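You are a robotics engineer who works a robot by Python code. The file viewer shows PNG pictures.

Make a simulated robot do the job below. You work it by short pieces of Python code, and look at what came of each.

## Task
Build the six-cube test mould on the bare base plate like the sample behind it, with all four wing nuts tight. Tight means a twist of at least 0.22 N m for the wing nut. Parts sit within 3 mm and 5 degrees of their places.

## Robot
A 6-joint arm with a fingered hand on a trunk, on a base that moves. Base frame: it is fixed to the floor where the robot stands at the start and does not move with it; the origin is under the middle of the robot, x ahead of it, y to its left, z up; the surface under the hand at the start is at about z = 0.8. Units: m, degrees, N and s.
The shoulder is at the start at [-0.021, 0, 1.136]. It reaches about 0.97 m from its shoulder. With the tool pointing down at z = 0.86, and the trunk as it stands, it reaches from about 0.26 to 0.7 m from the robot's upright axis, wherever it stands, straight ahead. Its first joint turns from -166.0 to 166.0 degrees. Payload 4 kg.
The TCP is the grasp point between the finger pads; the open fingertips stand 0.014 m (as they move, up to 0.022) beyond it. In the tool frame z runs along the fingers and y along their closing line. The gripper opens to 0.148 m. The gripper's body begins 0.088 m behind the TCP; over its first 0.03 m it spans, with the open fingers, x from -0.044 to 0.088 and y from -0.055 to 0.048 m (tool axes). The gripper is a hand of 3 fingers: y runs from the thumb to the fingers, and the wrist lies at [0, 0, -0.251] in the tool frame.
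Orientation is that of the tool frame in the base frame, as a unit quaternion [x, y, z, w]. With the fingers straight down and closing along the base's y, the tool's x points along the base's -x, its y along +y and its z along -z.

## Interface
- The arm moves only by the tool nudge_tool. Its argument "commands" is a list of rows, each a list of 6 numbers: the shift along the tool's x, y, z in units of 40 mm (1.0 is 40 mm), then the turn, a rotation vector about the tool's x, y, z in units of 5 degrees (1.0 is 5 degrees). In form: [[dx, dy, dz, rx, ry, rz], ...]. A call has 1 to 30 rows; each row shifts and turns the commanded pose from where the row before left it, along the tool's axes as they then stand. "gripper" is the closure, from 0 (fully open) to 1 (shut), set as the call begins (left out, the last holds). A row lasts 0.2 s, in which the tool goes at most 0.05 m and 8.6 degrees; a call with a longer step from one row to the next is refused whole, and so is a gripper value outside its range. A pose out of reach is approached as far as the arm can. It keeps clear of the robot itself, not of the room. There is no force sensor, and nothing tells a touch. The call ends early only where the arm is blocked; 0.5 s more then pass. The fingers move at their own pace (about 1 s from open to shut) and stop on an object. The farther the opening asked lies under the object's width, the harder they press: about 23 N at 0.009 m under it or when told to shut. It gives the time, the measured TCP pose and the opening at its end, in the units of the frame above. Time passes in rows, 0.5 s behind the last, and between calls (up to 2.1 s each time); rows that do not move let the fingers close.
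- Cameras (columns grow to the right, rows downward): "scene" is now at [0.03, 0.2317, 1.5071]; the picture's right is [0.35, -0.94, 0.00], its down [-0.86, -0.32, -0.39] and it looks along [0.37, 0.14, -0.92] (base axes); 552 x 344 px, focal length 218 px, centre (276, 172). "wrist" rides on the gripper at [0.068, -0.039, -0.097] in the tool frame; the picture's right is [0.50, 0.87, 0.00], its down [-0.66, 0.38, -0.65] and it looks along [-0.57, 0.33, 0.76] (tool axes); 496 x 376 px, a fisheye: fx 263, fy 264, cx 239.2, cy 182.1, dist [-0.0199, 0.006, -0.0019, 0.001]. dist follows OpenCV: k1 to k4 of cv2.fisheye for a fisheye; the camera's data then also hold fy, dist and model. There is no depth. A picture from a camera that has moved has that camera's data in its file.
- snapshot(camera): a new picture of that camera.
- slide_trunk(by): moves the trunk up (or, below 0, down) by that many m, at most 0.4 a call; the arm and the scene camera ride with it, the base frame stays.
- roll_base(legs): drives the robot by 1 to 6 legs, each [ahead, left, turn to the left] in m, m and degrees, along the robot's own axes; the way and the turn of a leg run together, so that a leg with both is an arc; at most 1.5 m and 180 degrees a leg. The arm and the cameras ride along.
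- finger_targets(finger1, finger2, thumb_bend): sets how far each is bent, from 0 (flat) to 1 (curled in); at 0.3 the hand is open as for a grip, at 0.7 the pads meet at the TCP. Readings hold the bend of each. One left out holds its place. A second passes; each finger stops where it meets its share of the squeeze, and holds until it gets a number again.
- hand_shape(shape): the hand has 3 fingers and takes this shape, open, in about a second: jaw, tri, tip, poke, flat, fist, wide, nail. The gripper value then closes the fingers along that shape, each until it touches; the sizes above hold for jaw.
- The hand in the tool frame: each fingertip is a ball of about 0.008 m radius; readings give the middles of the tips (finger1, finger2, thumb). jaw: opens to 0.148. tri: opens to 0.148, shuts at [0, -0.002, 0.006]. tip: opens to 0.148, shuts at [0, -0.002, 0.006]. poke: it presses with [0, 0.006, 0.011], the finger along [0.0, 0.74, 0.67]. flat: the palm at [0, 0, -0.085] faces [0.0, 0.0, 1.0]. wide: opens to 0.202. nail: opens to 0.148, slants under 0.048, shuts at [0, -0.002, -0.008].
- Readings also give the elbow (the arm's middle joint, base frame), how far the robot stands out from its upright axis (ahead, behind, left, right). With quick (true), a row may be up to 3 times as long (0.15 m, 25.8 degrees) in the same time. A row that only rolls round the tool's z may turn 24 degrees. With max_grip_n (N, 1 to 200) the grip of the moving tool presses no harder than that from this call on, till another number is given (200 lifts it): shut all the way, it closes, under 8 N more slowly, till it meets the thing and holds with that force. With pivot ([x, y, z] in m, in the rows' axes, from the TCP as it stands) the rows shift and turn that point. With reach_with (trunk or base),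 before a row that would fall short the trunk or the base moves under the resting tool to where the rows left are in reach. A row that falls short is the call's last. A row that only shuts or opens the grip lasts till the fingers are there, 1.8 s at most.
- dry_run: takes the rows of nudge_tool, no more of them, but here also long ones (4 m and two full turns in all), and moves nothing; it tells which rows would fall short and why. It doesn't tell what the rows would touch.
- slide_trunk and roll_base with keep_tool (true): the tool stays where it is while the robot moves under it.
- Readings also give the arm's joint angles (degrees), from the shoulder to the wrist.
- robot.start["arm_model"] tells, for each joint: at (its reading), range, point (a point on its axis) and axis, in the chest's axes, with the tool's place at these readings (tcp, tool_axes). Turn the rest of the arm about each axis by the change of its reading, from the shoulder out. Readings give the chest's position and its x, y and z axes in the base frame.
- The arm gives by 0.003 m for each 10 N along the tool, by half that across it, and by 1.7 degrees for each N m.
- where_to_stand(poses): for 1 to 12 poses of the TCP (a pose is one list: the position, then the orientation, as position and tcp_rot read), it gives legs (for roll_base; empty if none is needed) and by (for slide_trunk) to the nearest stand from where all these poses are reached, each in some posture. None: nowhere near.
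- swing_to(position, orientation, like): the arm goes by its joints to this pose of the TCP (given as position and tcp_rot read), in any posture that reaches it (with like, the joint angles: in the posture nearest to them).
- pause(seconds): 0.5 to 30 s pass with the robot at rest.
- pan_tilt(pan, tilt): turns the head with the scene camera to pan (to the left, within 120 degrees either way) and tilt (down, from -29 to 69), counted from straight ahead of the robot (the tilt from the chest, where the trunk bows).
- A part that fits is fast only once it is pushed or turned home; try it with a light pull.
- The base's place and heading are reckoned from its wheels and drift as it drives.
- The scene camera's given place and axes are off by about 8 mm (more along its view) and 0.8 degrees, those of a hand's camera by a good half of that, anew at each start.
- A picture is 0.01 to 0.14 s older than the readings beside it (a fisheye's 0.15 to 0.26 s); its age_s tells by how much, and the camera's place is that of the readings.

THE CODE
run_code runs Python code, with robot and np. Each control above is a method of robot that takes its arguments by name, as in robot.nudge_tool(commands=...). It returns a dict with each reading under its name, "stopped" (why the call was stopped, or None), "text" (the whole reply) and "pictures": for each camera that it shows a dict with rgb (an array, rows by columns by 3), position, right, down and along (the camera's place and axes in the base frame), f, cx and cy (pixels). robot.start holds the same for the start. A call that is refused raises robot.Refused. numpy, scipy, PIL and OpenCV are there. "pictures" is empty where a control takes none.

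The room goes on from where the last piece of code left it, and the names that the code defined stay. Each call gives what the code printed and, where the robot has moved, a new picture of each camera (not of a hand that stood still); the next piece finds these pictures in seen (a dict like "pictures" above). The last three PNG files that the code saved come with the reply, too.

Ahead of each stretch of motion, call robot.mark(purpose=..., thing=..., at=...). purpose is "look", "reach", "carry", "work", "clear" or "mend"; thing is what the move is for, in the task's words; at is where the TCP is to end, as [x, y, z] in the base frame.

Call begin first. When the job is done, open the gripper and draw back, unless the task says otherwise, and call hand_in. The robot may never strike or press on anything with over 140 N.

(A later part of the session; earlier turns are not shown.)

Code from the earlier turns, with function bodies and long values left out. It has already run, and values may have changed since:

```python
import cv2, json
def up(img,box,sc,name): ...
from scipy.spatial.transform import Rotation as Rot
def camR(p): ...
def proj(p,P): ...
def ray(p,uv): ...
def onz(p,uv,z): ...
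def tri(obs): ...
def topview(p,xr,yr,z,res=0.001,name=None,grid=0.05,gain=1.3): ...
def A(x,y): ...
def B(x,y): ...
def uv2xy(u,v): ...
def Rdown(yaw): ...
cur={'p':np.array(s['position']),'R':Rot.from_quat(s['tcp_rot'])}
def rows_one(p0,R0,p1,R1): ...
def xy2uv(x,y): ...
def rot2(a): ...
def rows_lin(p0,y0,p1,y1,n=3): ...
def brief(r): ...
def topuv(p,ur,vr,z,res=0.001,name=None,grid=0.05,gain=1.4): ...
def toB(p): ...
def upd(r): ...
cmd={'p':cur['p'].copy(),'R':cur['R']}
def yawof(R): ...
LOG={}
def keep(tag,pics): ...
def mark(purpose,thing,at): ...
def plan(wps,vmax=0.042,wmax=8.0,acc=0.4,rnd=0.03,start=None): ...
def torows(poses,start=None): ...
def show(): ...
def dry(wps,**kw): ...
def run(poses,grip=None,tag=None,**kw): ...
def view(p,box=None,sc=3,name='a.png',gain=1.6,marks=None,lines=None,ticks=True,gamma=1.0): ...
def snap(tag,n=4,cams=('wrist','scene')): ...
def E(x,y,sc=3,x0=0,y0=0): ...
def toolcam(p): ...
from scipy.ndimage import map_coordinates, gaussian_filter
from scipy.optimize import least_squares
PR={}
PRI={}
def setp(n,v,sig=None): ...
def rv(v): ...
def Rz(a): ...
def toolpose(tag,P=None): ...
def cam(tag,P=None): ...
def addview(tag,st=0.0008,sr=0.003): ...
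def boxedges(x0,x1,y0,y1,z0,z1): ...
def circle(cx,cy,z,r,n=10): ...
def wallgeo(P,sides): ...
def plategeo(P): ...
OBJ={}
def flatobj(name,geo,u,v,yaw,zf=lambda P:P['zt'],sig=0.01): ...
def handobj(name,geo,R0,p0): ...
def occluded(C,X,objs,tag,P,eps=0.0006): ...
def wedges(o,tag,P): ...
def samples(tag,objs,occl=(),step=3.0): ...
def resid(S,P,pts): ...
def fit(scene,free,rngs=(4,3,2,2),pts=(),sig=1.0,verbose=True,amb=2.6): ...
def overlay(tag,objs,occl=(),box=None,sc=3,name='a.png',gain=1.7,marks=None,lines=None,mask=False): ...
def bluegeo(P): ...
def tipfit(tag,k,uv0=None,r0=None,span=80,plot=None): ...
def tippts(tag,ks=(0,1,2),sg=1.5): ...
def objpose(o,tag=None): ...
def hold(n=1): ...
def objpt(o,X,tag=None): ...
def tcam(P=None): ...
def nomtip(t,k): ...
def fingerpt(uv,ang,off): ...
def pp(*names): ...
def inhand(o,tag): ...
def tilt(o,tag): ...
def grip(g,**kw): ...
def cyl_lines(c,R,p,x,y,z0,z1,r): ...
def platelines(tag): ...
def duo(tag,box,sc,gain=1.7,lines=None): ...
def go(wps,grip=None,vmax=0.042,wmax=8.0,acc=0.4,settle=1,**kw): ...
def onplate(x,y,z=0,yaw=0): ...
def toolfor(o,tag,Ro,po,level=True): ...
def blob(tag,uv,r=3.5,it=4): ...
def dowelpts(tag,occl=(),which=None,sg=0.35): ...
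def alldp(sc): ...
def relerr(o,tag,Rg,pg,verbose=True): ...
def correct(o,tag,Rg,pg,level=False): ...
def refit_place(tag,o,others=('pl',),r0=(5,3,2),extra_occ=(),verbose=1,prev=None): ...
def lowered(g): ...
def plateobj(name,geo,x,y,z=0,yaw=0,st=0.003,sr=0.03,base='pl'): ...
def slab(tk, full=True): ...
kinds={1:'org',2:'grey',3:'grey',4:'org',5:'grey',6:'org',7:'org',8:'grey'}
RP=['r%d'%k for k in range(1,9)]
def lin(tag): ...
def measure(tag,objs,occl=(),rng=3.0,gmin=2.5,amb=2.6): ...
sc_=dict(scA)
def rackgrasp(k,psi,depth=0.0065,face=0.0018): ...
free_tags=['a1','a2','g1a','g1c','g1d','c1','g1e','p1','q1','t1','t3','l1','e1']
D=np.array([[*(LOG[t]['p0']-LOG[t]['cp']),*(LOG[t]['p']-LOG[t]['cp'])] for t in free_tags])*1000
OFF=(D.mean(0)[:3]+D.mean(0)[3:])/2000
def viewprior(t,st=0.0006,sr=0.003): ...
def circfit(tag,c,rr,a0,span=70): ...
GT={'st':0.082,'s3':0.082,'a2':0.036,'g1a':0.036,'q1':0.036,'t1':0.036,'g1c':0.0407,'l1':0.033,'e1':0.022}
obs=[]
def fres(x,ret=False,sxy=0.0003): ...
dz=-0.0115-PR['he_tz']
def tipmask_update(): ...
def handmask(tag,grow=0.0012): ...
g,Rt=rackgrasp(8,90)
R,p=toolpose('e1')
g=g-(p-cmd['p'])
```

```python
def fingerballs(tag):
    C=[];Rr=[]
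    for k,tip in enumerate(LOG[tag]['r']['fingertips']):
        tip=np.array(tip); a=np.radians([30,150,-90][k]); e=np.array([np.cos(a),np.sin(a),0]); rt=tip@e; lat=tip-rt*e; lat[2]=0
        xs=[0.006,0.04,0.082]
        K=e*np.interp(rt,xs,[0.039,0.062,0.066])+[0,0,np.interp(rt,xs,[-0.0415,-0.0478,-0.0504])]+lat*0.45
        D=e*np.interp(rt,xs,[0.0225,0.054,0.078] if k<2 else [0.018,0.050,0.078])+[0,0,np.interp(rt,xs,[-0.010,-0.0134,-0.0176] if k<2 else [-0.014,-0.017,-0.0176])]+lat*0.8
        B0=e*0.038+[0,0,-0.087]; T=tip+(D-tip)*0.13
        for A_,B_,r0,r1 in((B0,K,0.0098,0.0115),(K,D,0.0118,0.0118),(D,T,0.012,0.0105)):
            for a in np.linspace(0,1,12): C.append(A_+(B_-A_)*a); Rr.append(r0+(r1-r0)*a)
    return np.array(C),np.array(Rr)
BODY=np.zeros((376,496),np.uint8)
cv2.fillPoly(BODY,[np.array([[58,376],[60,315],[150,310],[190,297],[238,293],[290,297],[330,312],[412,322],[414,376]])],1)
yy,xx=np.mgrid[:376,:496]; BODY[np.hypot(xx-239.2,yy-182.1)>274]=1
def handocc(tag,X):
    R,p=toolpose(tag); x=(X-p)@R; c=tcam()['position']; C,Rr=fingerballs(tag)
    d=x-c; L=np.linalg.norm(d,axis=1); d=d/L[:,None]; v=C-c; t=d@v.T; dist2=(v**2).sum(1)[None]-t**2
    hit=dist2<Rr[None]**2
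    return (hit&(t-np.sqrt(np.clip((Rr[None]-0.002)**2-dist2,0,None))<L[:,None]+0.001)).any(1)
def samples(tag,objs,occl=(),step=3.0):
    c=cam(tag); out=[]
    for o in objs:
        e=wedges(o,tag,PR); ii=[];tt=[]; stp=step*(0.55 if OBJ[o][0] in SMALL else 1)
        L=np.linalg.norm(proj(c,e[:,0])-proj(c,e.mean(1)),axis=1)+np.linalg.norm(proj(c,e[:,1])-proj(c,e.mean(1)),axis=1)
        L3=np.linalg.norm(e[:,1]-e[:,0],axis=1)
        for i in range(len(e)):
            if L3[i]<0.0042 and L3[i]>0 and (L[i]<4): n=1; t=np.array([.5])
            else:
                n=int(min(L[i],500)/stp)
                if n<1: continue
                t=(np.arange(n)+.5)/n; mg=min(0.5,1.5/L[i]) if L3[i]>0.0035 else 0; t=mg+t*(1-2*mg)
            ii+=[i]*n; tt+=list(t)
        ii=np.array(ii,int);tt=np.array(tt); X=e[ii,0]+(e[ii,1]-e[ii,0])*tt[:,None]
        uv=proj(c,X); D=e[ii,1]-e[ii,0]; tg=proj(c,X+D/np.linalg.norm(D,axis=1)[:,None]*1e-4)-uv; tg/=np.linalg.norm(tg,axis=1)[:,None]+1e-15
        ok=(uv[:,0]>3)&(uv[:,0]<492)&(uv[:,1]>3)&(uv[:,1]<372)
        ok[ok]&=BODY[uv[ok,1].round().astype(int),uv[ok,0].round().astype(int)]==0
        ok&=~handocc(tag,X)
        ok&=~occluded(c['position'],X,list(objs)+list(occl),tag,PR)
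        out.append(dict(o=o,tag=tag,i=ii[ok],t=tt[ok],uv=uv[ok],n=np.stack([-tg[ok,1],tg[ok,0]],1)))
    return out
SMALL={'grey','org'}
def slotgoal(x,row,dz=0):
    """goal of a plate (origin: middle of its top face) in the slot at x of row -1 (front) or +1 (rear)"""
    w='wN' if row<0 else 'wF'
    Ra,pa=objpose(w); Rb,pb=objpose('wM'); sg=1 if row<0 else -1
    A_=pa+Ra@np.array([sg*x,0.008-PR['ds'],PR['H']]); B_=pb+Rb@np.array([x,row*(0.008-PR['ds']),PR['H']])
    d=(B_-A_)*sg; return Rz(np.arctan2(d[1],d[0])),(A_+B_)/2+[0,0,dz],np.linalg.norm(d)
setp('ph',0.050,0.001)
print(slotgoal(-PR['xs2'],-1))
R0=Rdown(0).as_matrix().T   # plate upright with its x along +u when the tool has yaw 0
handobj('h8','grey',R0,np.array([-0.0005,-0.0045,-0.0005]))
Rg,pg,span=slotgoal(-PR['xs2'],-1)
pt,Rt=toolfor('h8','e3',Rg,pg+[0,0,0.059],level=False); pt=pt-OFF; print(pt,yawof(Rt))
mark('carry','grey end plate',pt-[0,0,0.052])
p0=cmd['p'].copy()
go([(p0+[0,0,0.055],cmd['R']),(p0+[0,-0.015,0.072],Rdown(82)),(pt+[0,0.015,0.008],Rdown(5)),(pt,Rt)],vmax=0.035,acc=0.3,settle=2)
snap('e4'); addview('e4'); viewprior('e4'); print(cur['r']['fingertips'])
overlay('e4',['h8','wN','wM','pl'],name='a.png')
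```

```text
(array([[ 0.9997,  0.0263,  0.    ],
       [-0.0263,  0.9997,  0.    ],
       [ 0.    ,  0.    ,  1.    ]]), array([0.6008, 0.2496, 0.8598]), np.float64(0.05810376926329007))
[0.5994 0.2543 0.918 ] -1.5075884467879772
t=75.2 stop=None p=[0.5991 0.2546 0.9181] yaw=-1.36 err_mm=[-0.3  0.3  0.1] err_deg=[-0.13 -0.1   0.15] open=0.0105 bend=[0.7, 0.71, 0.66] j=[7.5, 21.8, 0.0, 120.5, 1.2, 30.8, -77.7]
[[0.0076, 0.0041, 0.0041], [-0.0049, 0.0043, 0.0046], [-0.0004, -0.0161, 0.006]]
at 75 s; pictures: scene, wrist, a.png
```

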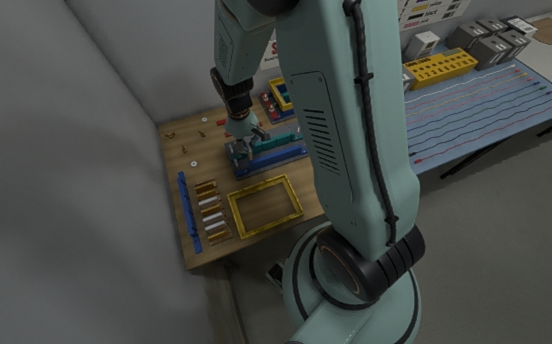

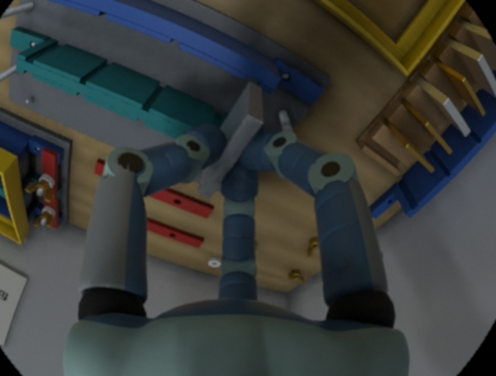

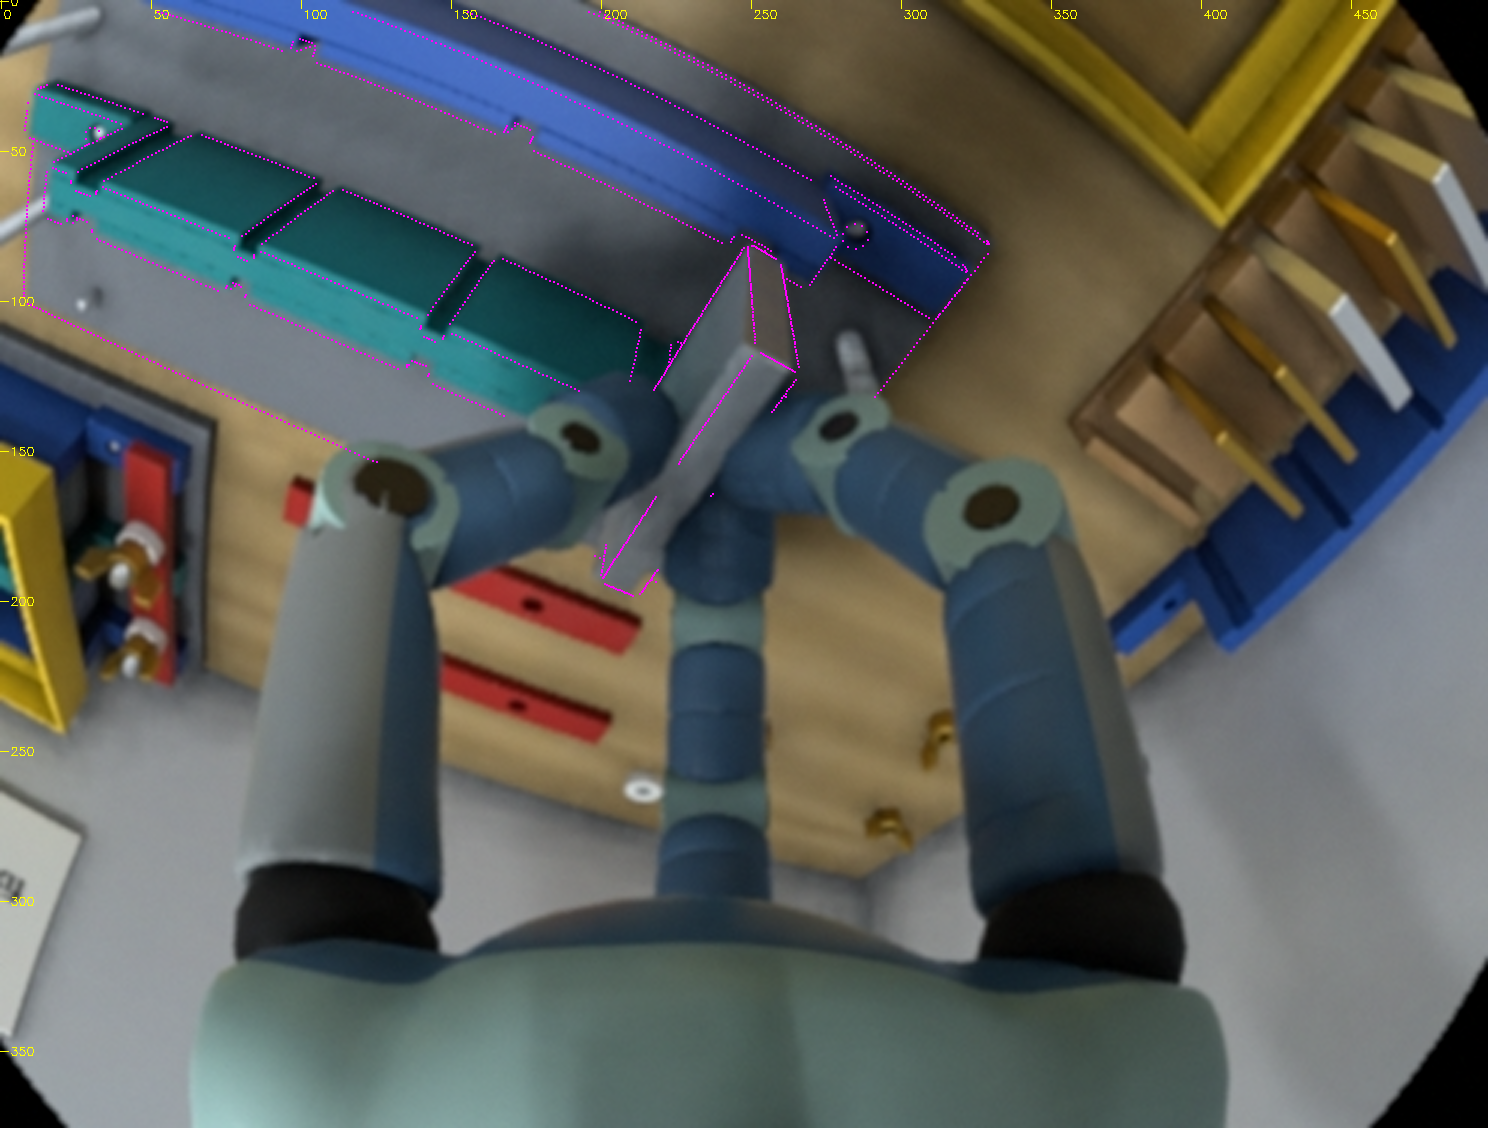

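```python
def corners(o,tag,Rg,pg):
    """bottom ends of the held plate relative to the goal: along (x), across (y), height over the walls' top"""
    Ro,po=objpose(o,tag); out=[]
    for sx in(-1,1): out.append(Rg.T@(po+Ro@np.array([sx*PR['pw']/2,0,-PR['ph']])-pg)-[sx*PR['pw']/2,0,0])
    print('bottom ends off (mm)',(np.array(out)*1000).round(2).tolist()); return np.array(out)
def fitplace(tag,h,others,rngs=(4,3,2),verbose=1):
    fit({tag:(others,[h])},[tag+'_'],rngs=rngs,verbose=verbose)
    fit({tag:([h],others)},[h+'_'],rngs=rngs+(1.5,),verbose=True)
fitplace('e4','h8',['wN','wM','pl'])
relerr('h8','e4',Rg,pg); corners('h8','e4',Rg,pg)
overlay('e4',['h8','wN','wM','pl'],name='a.png',box=(180,60,300,210),sc=8,gain=2.5)
view(cam('e4'),(180,60,300,210),8,'b.png',gain=2.5);
```

```text
e4/wN n=251 mad=0.29; e4/wM n=306 mad=0.18; e4/pl n=173 mad=0.36; 
e4/h8 n=168 mad=0.22; 
h8_tx=-0.12(0.40), h8_rx=-3.22(0.21), h8_ty=-6.54(0.32), h8_ry=-0.23(0.37), h8_tz=-0.95(0.92), h8_rz=-0.27(0.34)
off goal (mm) [-0.81 -1.67 59.55] yaw,pitch,roll [ 0.33 -0.15  2.95] | in hand [-0.1 -6.5 -0.9]
bottom ends off (mm) [[-0.69, 0.74, 9.54], [-0.69, 1.06, 9.69]]
at 75 s; pictures: a.png, b.png
```

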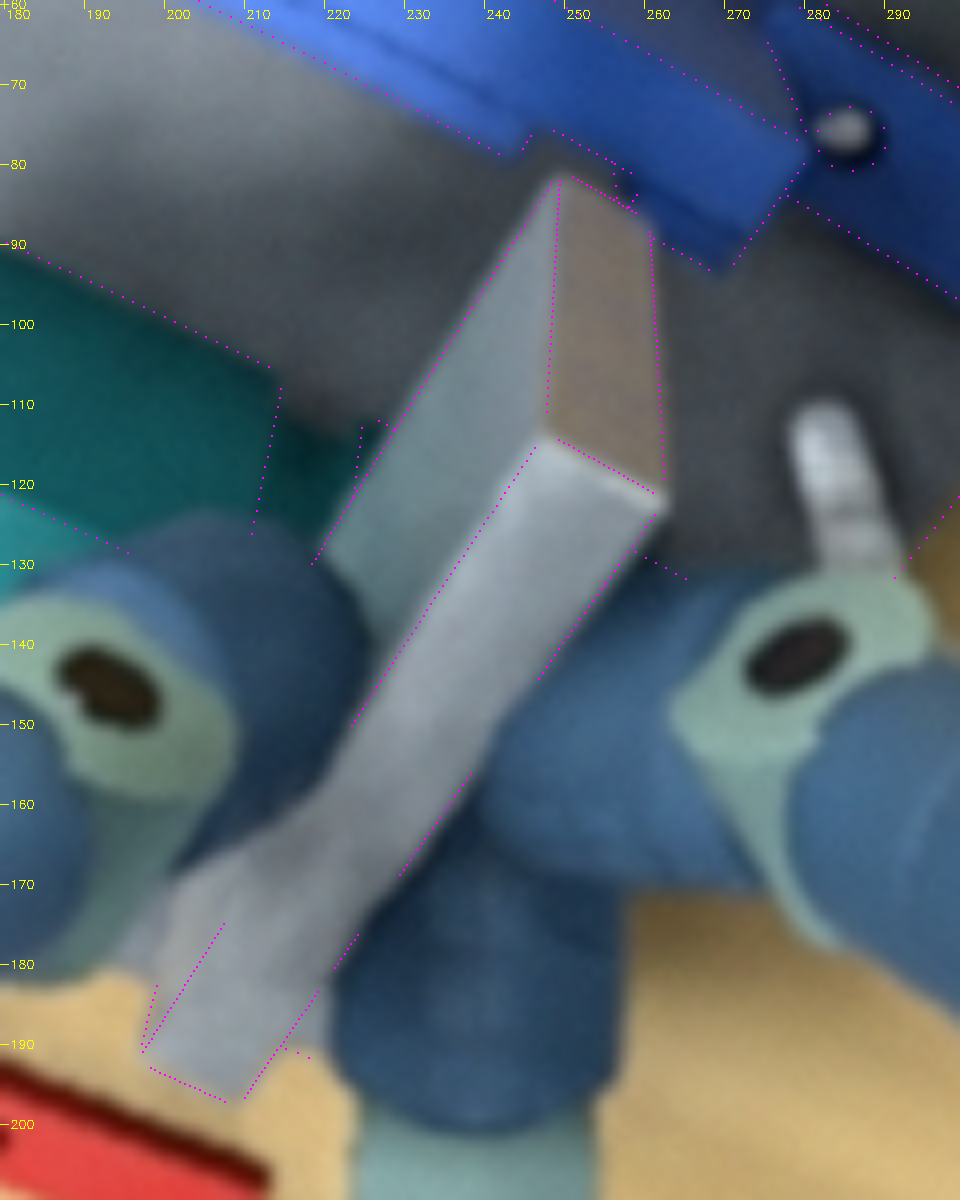

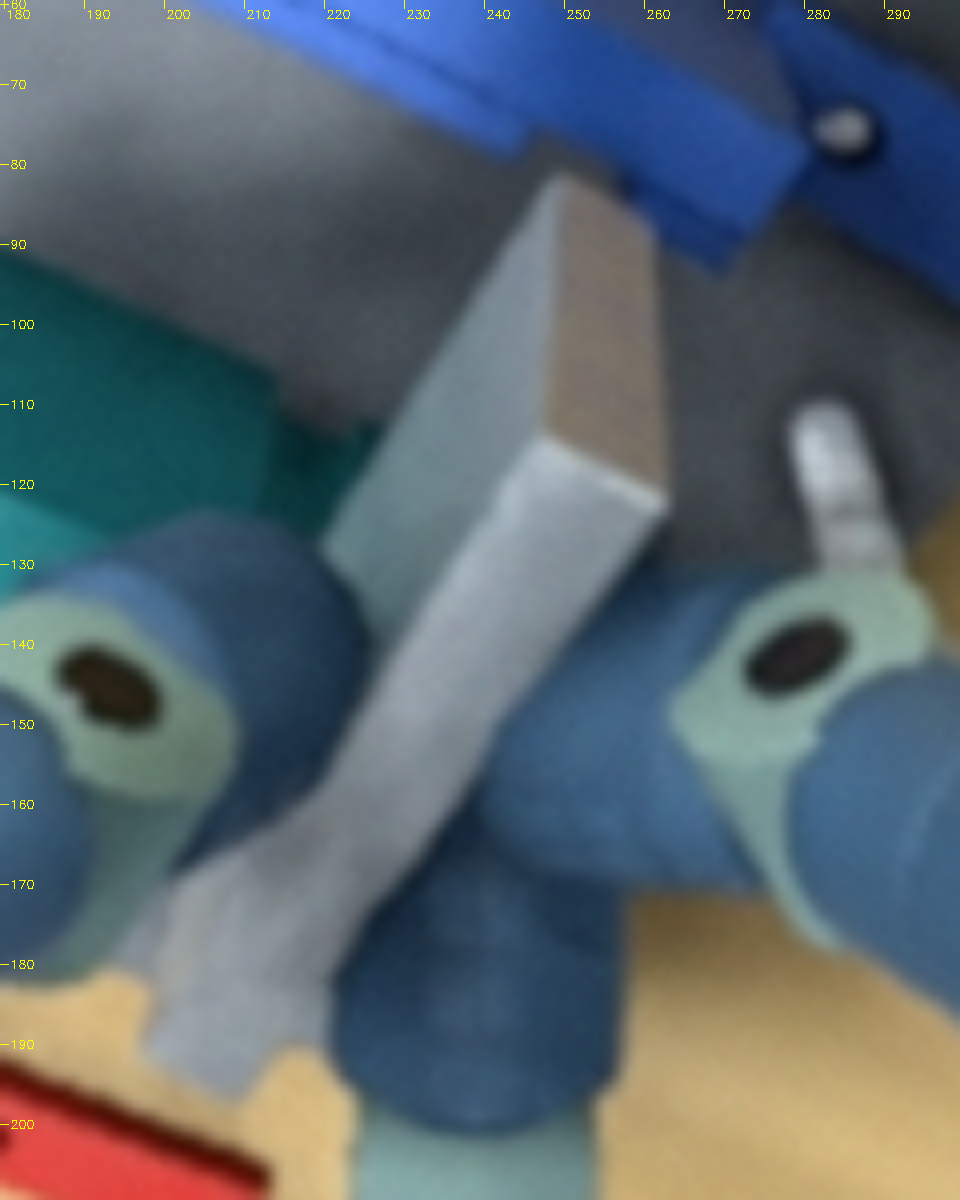

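```python
for w in('wN','wM'):
    PRI[w+'_tz']=(PRI[w+'_tz'][0],0.0005); PRI[w+'_rx']=(0,0.003); PRI[w+'_ry']=(0,0.002)
scW={'l1':(['wN','wM','pl'],[]),'e4':(['wN','wM','pl'],['h8']),'q1':(['wN','pl'],[]),'t1':(['wN','pl'],['tl2']),'t5':(['wN','pl'],['wM'])}
fit(scW,['wN_','wM_']+[t+'_' for t in scW],rngs=(2,1.5),verbose=1); pp('wN_','wM_')
Rg,pg,span=slotgoal(-PR['xs2'],-1); print(span)
relerr('h8','e4',Rg,pg)
pt,Rt=correct('h8','e4',Rg,pg+[0,0,0.0525],level=True)
go([(pt,Rt)],vmax=0.004,wmax=1.5,acc=0.6,settle=3)
snap('e5'); addview('e5',0.0015,0.004)
fitplace('e5','h8',['wN','wM'])
relerr('h8','e5',Rg,pg); corners('h8','e5',Rg,pg)
overlay('e5',['h8','wN','wM','pl'],name='a.png',box=(180,60,300,210),sc=8,gain=2.5)
```

```text
l1/wN n=145 mad=0.10; l1/wM n=167 mad=0.18; l1/pl n=130 mad=0.21; e4/wN n=250 mad=0.30; e4/wM n=308 mad=0.11; e4/pl n=169 mad=0.38; q1/wN n=295 mad=0.11; q1/pl n=307 mad=0.09; t1/wN n=169 mad=0.11; t1/pl n=128 mad=0.18; t5/wN n=233 mad=0.15; t5/pl n=79 mad=0.19; 
wN_tx=-0.55, wN_rx=-0.04, wN_ty=0.26, wN_ry=-0.05, wN_tz=0.42, wN_rz=0.07, wM_tx=-0.14, wM_rx=-0.03, wM_ty=0.22, wM_ry=-0.01, wM_tz=-0.00, wM_rz=0.15
0.05783812322677391
off goal (mm) [-0.78 -1.66 59.3 ] yaw,pitch,roll [ 0.41 -0.25  3.  ] | in hand [-0.1 -6.5 -0.9]
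t=76.5 stop=None p=[0.5994 0.2557 0.9121] yaw=-1.93 err_mm=[-0.9 -0.1  1.2] err_deg=[ 0.13 -0.1  -0.  ] open=0.0096 bend=[0.7, 0.71, 0.66] j=[5.7, 23.3, 0.0, 119.5, -4.1, 31.2, -71.0]
e5/wN n=256 mad=0.27; e5/wM n=297 mad=0.12; 
e5/h8 n=164 mad=0.20; 
h8_tx=-0.03(0.34), h8_rx=-3.02(0.19), h8_ty=-6.53(0.25), h8_ry=-0.82(0.41), h8_tz=-0.77(0.69), h8_rz=-0.41(0.37)
off goal (mm) [ 0.18  0.28 52.28] yaw,pitch,roll [ 0.12 -0.67  0.05] | in hand [-0.  -6.5 -0.8]
bottom ends off (mm) [[0.77, 0.27, 1.95], [0.76, 0.38, 2.61]]
at 77 s; pictures: scene, wrist, a.png
```

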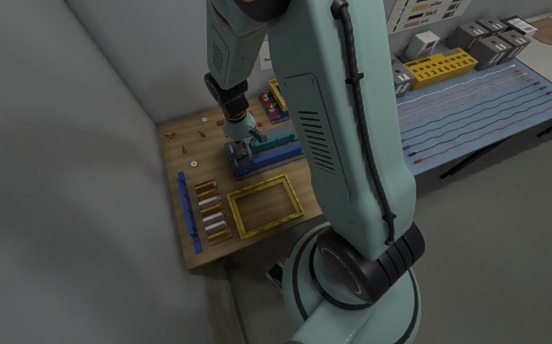

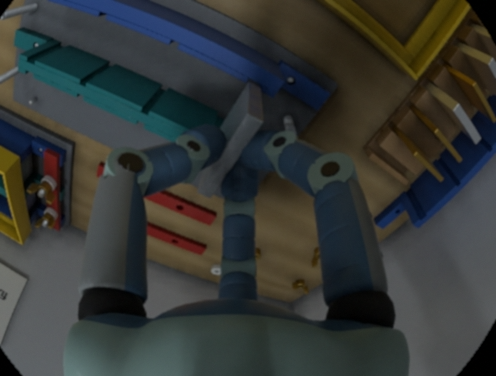

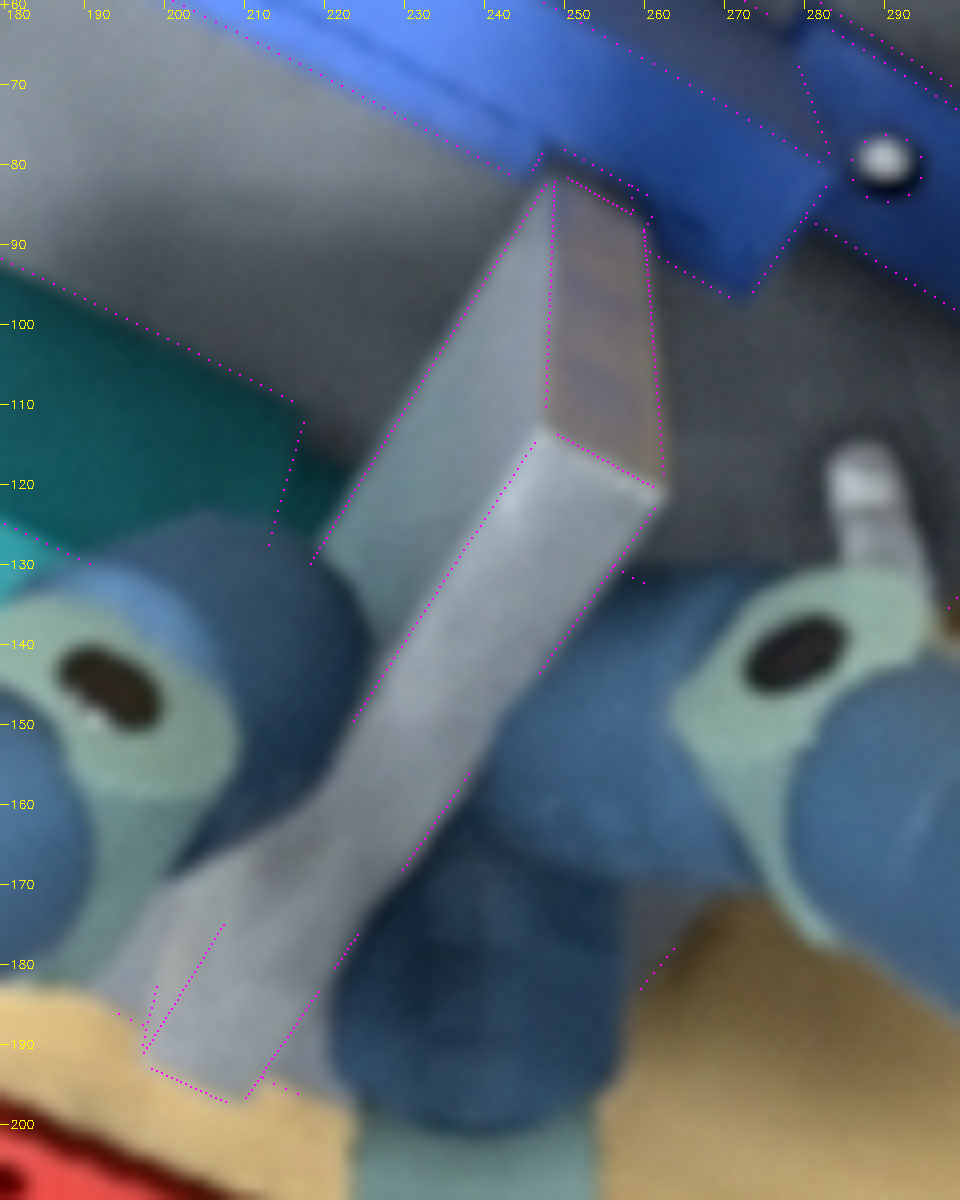

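```python
def enter(h,tag,Rg,pg,depth=0.010,gain=0.8):
    c=corners(h,tag,Rg,pg).mean(0); top=cmd['p']-Rg@np.array([c[0]*gain,c[1]*gain,0]); end=top-[0,0,c[2]+depth]
    run([(top,cmd['R'])]*2+plan([(end,cmd['R'])],vmax=0.003,acc=0.6,start=(top,cmd['R']))+[(end,cmd['R'])]*2)
enter('h8','e5',Rg,pg)
snap('e6'); addview('e6',0.0015,0.004); print(cur['r']['fingertips'])
fitplace('e6','h8',['wN','wM'])
relerr('h8','e6',Rg,pg); corners('h8','e6',Rg,pg)
overlay('e6',['h8','wN','wM','pl'],name='a.png',box=(180,60,300,210),sc=8,gain=2.5)
```

```text
bottom ends off (mm) [[0.77, 0.27, 1.95], [0.76, 0.38, 2.61]]
t=78.4 stop=None p=[0.5994 0.256  0.8993] yaw=-1.93 err_mm=[-0.2  0.4  0.7] err_deg=[ 0.13 -0.1  -0.  ] open=0.0098 bend=[0.7, 0.71, 0.66] j=[5.7, 24.7, 0.0, 119.8, -4.3, 29.5, -70.7]
[[0.0076, 0.0041, 0.0041], [-0.0049, 0.0043, 0.0046], [-0.0004, -0.0161, 0.006]]
e6/wN n=278 mad=0.26; e6/wM n=299 mad=0.12; 
e6/h8 n=155 mad=0.19; 
h8_tx=0.38(0.51), h8_rx=-2.53(0.24), h8_ty=-6.77(0.42), h8_ry=-0.18(0.74), h8_tz=-1.60(1.23), h8_rz=-1.05(0.38)
off goal (mm) [-1.01  0.09 41.35] yaw,pitch,roll [ 0.73  0.02 -0.39] | in hand [ 0.4 -6.8 -1.6]
bottom ends off (mm) [[-1.02, -0.6, -8.64], [-1.03, 0.12, -8.66]]
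at 78 s; pictures: scene, wrist, a.png
```

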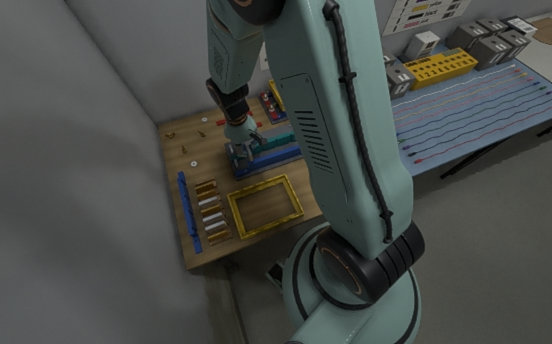

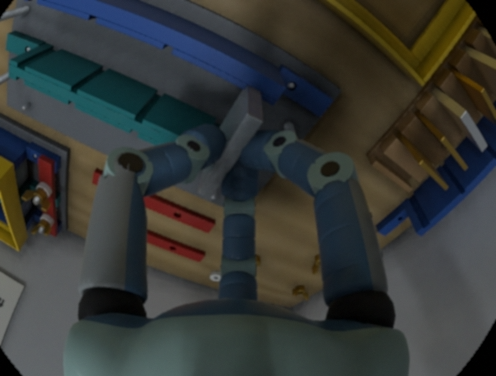

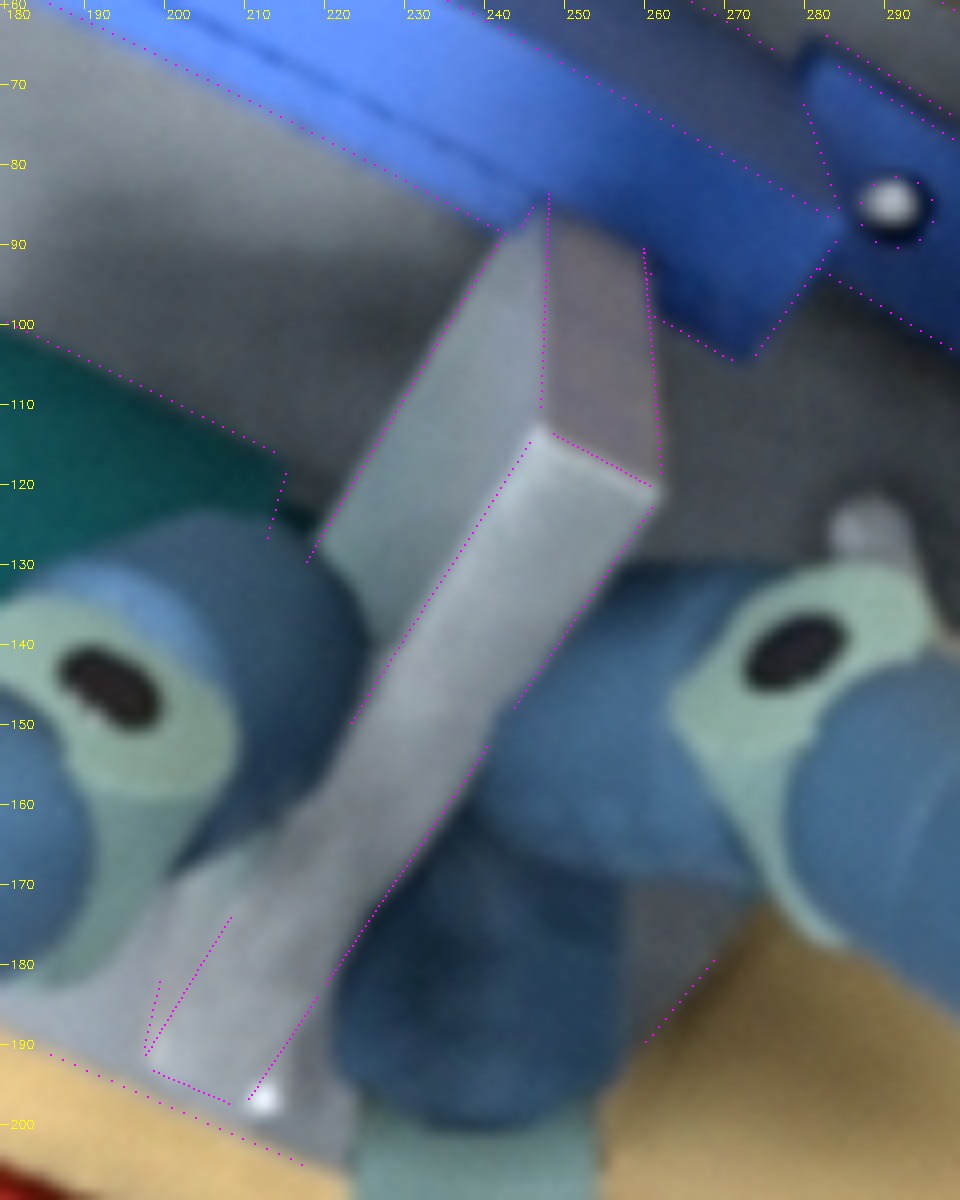

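```python
def fingers(**kw):
    r=robot.finger_targets(**kw); upd(r); show(); print(r['fingertips'])
end=cmd['p']-[0,0,0.0398]+Rg@np.array([0.0002,0,0])
mark('carry','grey end plate',end)
go([(end,cmd['R'])],vmax=0.008,acc=0.4,settle=1)
snap('e7'); addview('e7',0.0015,0.004); print(cur['r']['fingertips'])
mark('clear','grey end plate',end+[0,0,0.04])
fingers(thumb_bend=0.62)
snap('e8'); addview('e8',0.0015,0.004)
fit({'e8':(['wN','wM'],['h8'])},['e8_'],rngs=(4,3,2),verbose=1)
def seated(name,kind,x,row):
    Rg,pg,_=slotgoal(x,row)
    for k in 'xyz': setp(name+'_t'+k,0,0.002); setp(name+'_r'+k,0,0.015)
    OBJ[name]=(kind,lambda P,tag:(Rg@rv([P[name+'_r'+k] for k in 'xyz']),pg+Rg@np.array([P[name+'_t'+k] for k in 'xyz'])))
seated('sN0','grey',-PR['xs2'],-1)
fit({'e8':(['sN0'],['wN','wM'])},['sN0_'],rngs=(4,3,2))
overlay('e8',['sN0','wN','wM','pl'],name='a.png',box=(140,60,340,230),sc=6,gain=2.5)
```

```text
t=80.1 stop=None p=[0.6004 0.256  0.8596] yaw=-1.93 err_mm=[0.6 0.4 0.8] err_deg=[ 0.13 -0.1  -0.  ] open=0.0098 bend=[0.7, 0.71, 0.66] j=[5.7, 30.2, 0.0, 119.5, -5.1, 24.4, -69.8]
[[0.0076, 0.0041, 0.0041], [-0.0049, 0.0043, 0.0046], [-0.0004, -0.0161, 0.006]]
t=81.1 stop=None p=[0.6006 0.2563 0.8611] yaw=-1.93 err_mm=[0.8 0.7 2.3] err_deg=[ 0.12 -0.21  0.  ] open=0.0138 bend=[0.7, 0.71, 0.61] j=[5.6, 30.2, 0.0, 119.4, -5.0, 24.3, -69.8]
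[[0.0088, 0.0031, 0.0047], [-0.0037, 0.0031, 0.0045], [0.0007, -0.0249, 0.0059]]
e8/wN n=318 mad=0.23; e8/wM n=264 mad=0.17; 
e8/sN0 n=159 mad=0.19; 
sN0_tx=0.31(0.48), sN0_rx=-0.08(0.22), sN0_ty=-0.47(0.22), sN0_ry=0.60(0.62), sN0_tz=0.02(0.84), sN0_rz=0.43(0.23)
at 81 s; pictures: scene, wrist, a.png
```

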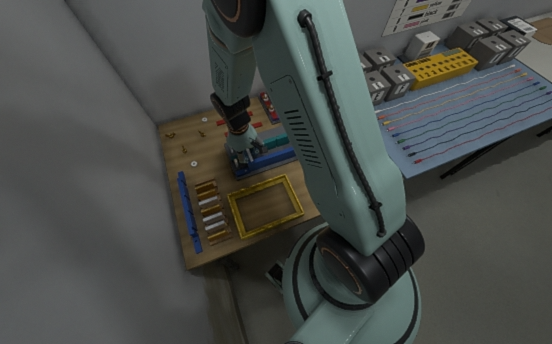

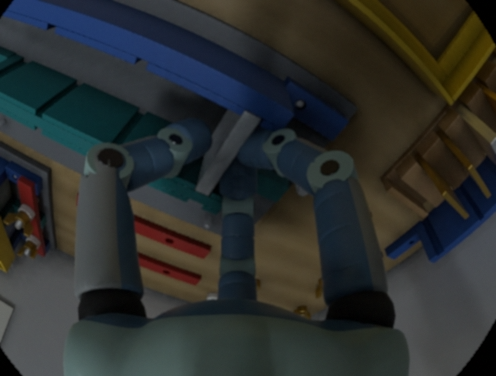

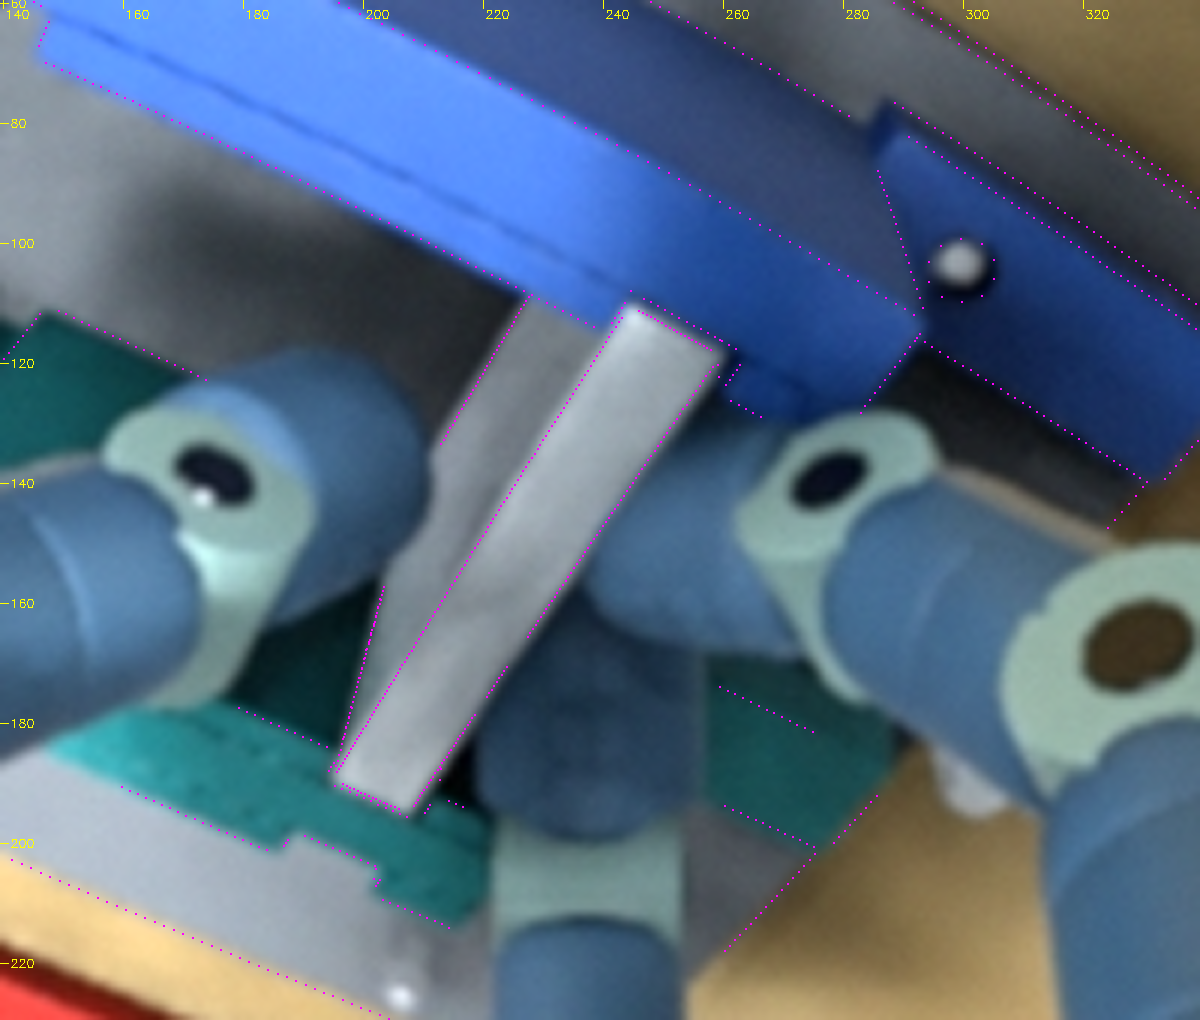

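```python
left_in_rack=[1,2,3,4,5,6,7]
def to_rack(k,psi,tag,lead):
    g,Rt=rackgrasp(k,psi); name='grey end plate' if kinds[k]=='grey' else 'orange divider'
    mark('reach',name,g)
    go(lead+[(g-OFF+[0,-0.01,0.045],Rdown(yawof(Rt)*0.93)),(g-OFF+[0,0,0.027],Rt)],settle=2)
    snap(tag); addview(tag,0.002,0.004)
    objs=['r%d'%i for i in left_in_rack if i!=k]+(['bL'] if 'bL' in OBJ else [])
    fit({tag:(objs+['r%d'%k],[])},[tag+'_'],rngs=(4,3,2),verbose=0)
    fit({tag:(['r%d'%k],objs)},['r%d_u'%k,'r%d_v'%k],rngs=(3,2),verbose=True)
    print('tool-cmd',((toolpose(tag)[1]-cmd['p'])*1000).round(1))
    overlay(tag,objs+['r%d'%k],name='a.png',box=(100,30,440,280),sc=3.5,gain=2.2)
def leave_cell():
    p0=cmd['p'].copy(); q=p0+cmd['R'].apply([0,0.0025,0])
    return [(q+[0,0,0.003],cmd['R']),(q+[0,0,0.035],cmd['R'])]
to_rack(7,90,'f1',leave_cell())
```

```text
t=84.5 stop=None p=[0.5465 0.4251 0.8834] yaw=89.48 err_mm=[-0.4  0.6  1.3] err_deg=[-0.07  0.09 -0.11] open=0.0086 bend=[0.71, 0.72, 0.62] j=[-16.4, 28.7, 0.0, 116.5, -4.2, 28.3, -140.2]
f1/r7 n=51 mad=0.52; 
r7_u=548.29(0.16), r7_v=424.10(0.36)
tool-cmd [-0.3  1.7 -0.1]
at 84 s; pictures: scene, wrist, a.png
```

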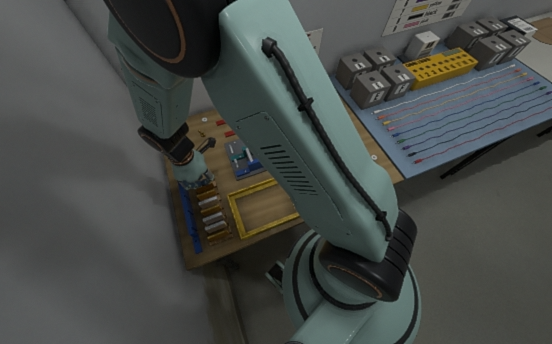

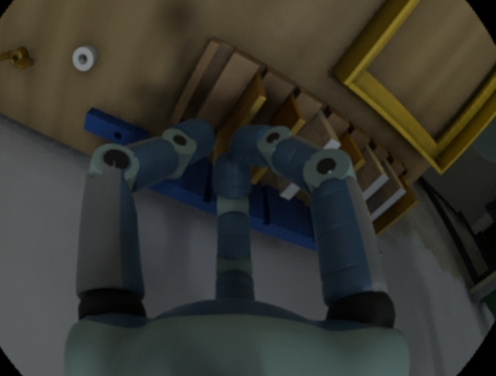

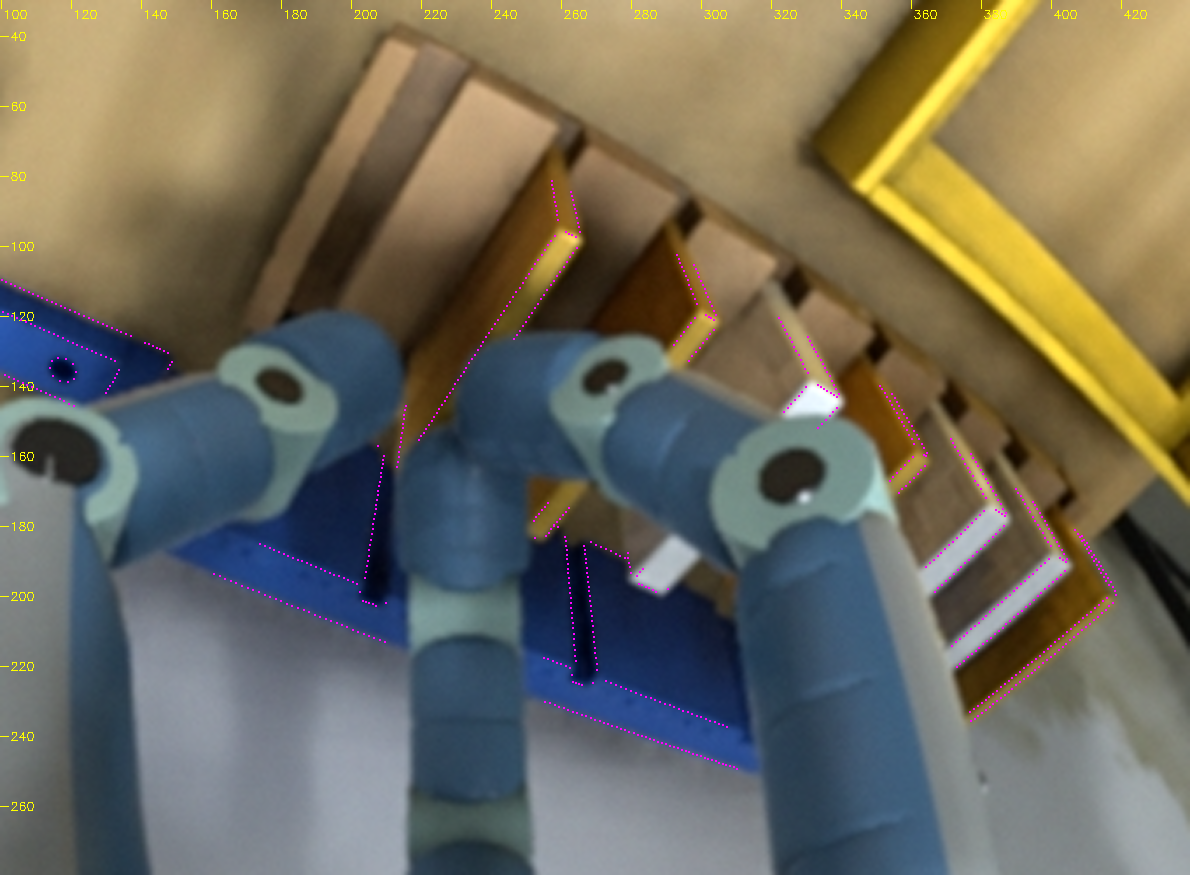

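```python
def pinch_rack(k,psi,tag,depth=0.007):
    g,Rt=rackgrasp(k,psi,depth=depth); R,p=toolpose(tag); g=g-(p-cmd['p'])
    Rt=Rot.from_euler('z',yawof(Rt)-yawof(Rot.from_matrix(R)),degrees=True)*cmd['R']
    name='grey end plate' if kinds[k]=='grey' else 'orange divider'; mark('reach',name,g)
    z0=cmd['p'][2]; zs=[z0-0.002,z0-0.005,z0-0.009]+list(np.linspace(z0-0.009,g[2],5)[1:])+[g[2]]
    run([(np.r_[g[:2],z],Rt) for z in zs],grip=0.81,max_grip_n=10); print(cur['r']['fingertips'])
    run(hold(7),grip=1.0); print(cur['r']['fingertips'])
    left_in_rack.remove(k)
def to_slot(k,x,row,tag,roll=-2.5,others=None,h=0.006):
    hn='h%d'%k; t=PR['tg' if kinds[k]=='grey' else 'to']
    handobj(hn,kinds[k],R0,np.array([0,-0.0025-t/2,-0.001])); PR[hn+'_rx']=np.radians(roll)
    PRI[hn+'_rx']=(np.radians(roll),0.1); PRI[hn+'_ry']=(0,0.03); PRI[hn+'_tz']=(-0.001,0.002)
    Rg,pg,span=slotgoal(x,row)
    R=Rg@(rv([np.radians(roll),0,0])@R0).T; pt=pg+[0,0,0.05+h]-R@np.array([0,-0.0025-t/2,-0.001])-OFF; Rt=Rot.from_matrix(R)
    mark('carry','grey end plate' if kinds[k]=='grey' else 'orange divider',pt-[0,0,0.05+h])
    p0=cmd['p'].copy(); y0=yawof(cmd['R'])
    go([(p0+[0,0,0.055],cmd['R']),(p0+[0,-0.015,0.072],Rdown(y0*0.92)),(pt+[0,0.012,0.009],Rot.from_euler('z',y0*0.05,degrees=True)*Rt),(pt,Rt)],vmax=0.035,acc=0.3,settle=2)
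    snap(tag); addview(tag,0.0015,0.004); print(cur['r']['fingertips'])
    return Rg,pg
def look_slot(k,tag,Rg,pg,others,rngs=(6,4,3,2),name='a.png'):
    hn='h%d'%k; fitplace(tag,hn,others,rngs=rngs,verbose=0)
    relerr(hn,tag,Rg,pg); c=corners(hn,tag,Rg,pg)
    overlay(tag,[hn]+others,name=name,box=(170,55,310,215),sc=6,gain=2.5)
pinch_rack(7,90,'f1')
Rg,pg=to_slot(7,-PR['xs1'],-1,'f2')
look_slot(7,'f2',Rg,pg,['wN','wM','sN0'])
```

```text
t=86.1 stop=None p=[0.5466 0.4235 0.8547] yaw=89.90 err_mm=[-1.7  1.  -0.3] err_deg=[-0.09 -0.07  0.12] open=0.0284 bend=[0.63, 0.62, 0.62] j=[-15.8, 32.2, 0.0, 116.3, -4.6, 25.0, -140.8]
[[0.0187, 0.0112, 0.0058], [-0.0189, 0.0107, 0.0052], [0.0002, -0.0222, 0.0056]]
t=88.3 stop=None p=[0.5461 0.4234 0.8546] yaw=89.97 err_mm=[-2.2  0.9 -0.4] err_deg=[-0.07  0.09  0.19] open=0.0061 bend=[0.71, 0.7, 0.67] j=[-15.8, 32.2, 0.0, 116.3, -4.5, 24.9, -140.8]
[[0.0056, 0.0048, 0.0041], [-0.0069, 0.0052, 0.0052], [0.0001, -0.0125, 0.0049]]
t=92.4 stop=None p=[0.5996 0.1971 0.9158] yaw=-1.59 err_mm=[ 0.8 -0.3  1.3] err_deg=[-0.16 -0.1  -0.04] open=0.0062 bend=[0.71, 0.7, 0.67] j=[13.8, 21.8, 0.0, 121.9, -2.1, 29.9, -81.0]
[[0.0056, 0.0048, 0.0041], [-0.0055, 0.0055, 0.0046], [0.0001, -0.0125, 0.0049]]
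f2/h7 n=170 mad=0.31; 
h7_tx=-0.70(0.46), h7_rx=-4.03(0.29), h7_ty=-4.23(0.29), h7_ry=0.66(0.58), h7_tz=-1.46(0.78), h7_rz=-0.10(0.34)
off goal (mm) [ 0.43  0.67 56.63] yaw,pitch,roll [0.05 0.61 1.21] | in hand [-0.7 -4.2 -1.5]
bottom ends off (mm) [[-0.1, 1.7, 6.95], [-0.11, 1.75, 6.35]]
at 92 s; pictures: scene, wrist, a.png
```

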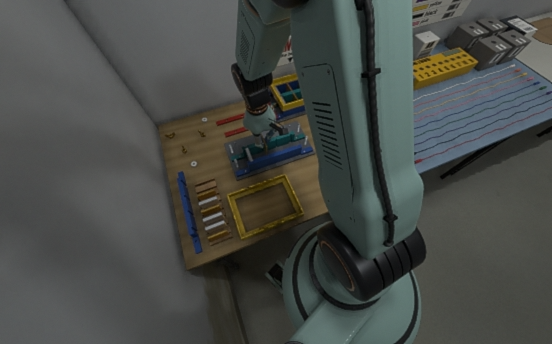

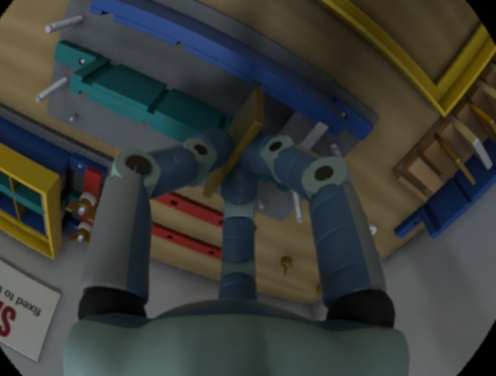

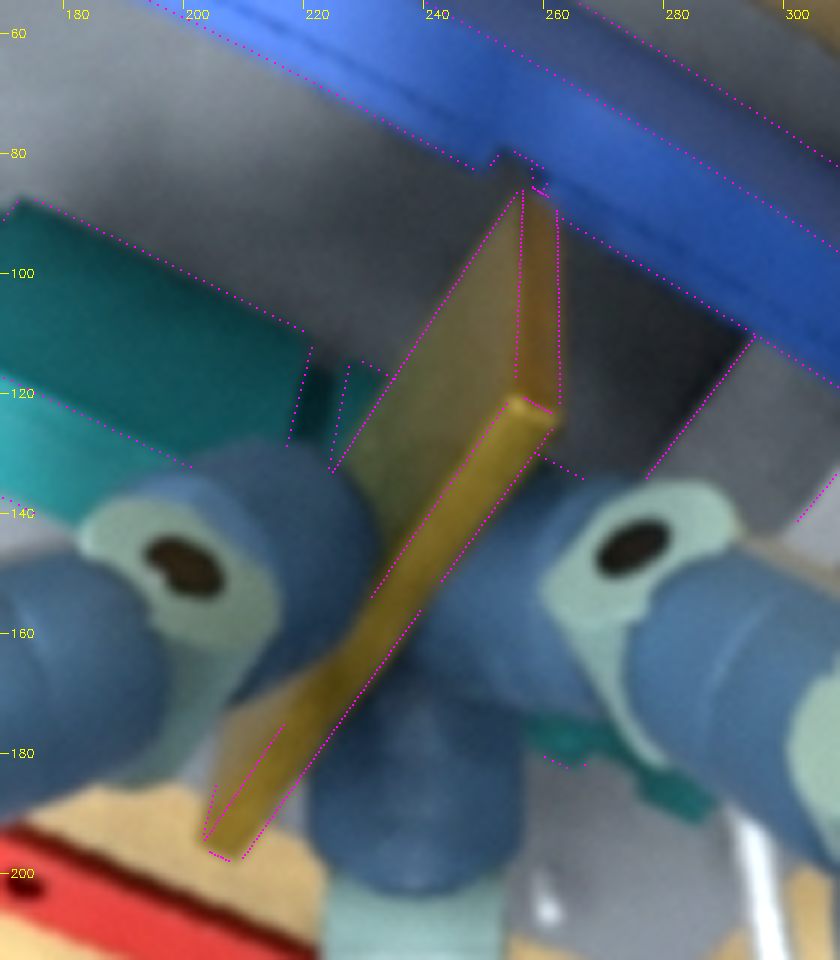

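```python
def approach(k,tag,Rg,pg,h=0.0025):
    pt,Rt=correct('h%d'%k,tag,Rg,pg+[0,0,0.05+h],level=True)
    go([(pt,Rt)],vmax=0.004,wmax=1.5,acc=0.6,settle=3)
approach(7,'f2',Rg,pg)
snap('f3'); addview('f3',0.0015,0.004)
look_slot(7,'f3',Rg,pg,['wN','wM','sN0'],rngs=(3,2))
view(cam('f3'),(225,65,285,135),14,'b.png',gain=3);
```

```text
t=93.4 stop=None p=[0.5995 0.1971 0.9107] yaw=-1.72 err_mm=[1.2 0.5 0.4] err_deg=[-0.01  0.13 -0.11] open=0.0062 bend=[0.71, 0.7, 0.67] j=[13.1, 22.1, 0.0, 122.3, -4.7, 28.9, -78.0]
f3/h7 n=177 mad=0.28; 
h7_tx=-0.42(0.49), h7_rx=-4.07(0.30), h7_ty=-4.40(0.32), h7_ry=1.07(0.67), h7_tz=-1.94(0.86), h7_rz=-0.20(0.37)
off goal (mm) [-0.49  0.56 53.24] yaw,pitch,roll [0.13 0.53 0.15] | in hand [-0.4 -4.4 -1.9]
bottom ends off (mm) [[-0.96, 0.62, 3.5], [-0.96, 0.75, 2.98]]
at 93 s; pictures: scene, wrist, a.png, b.png
```

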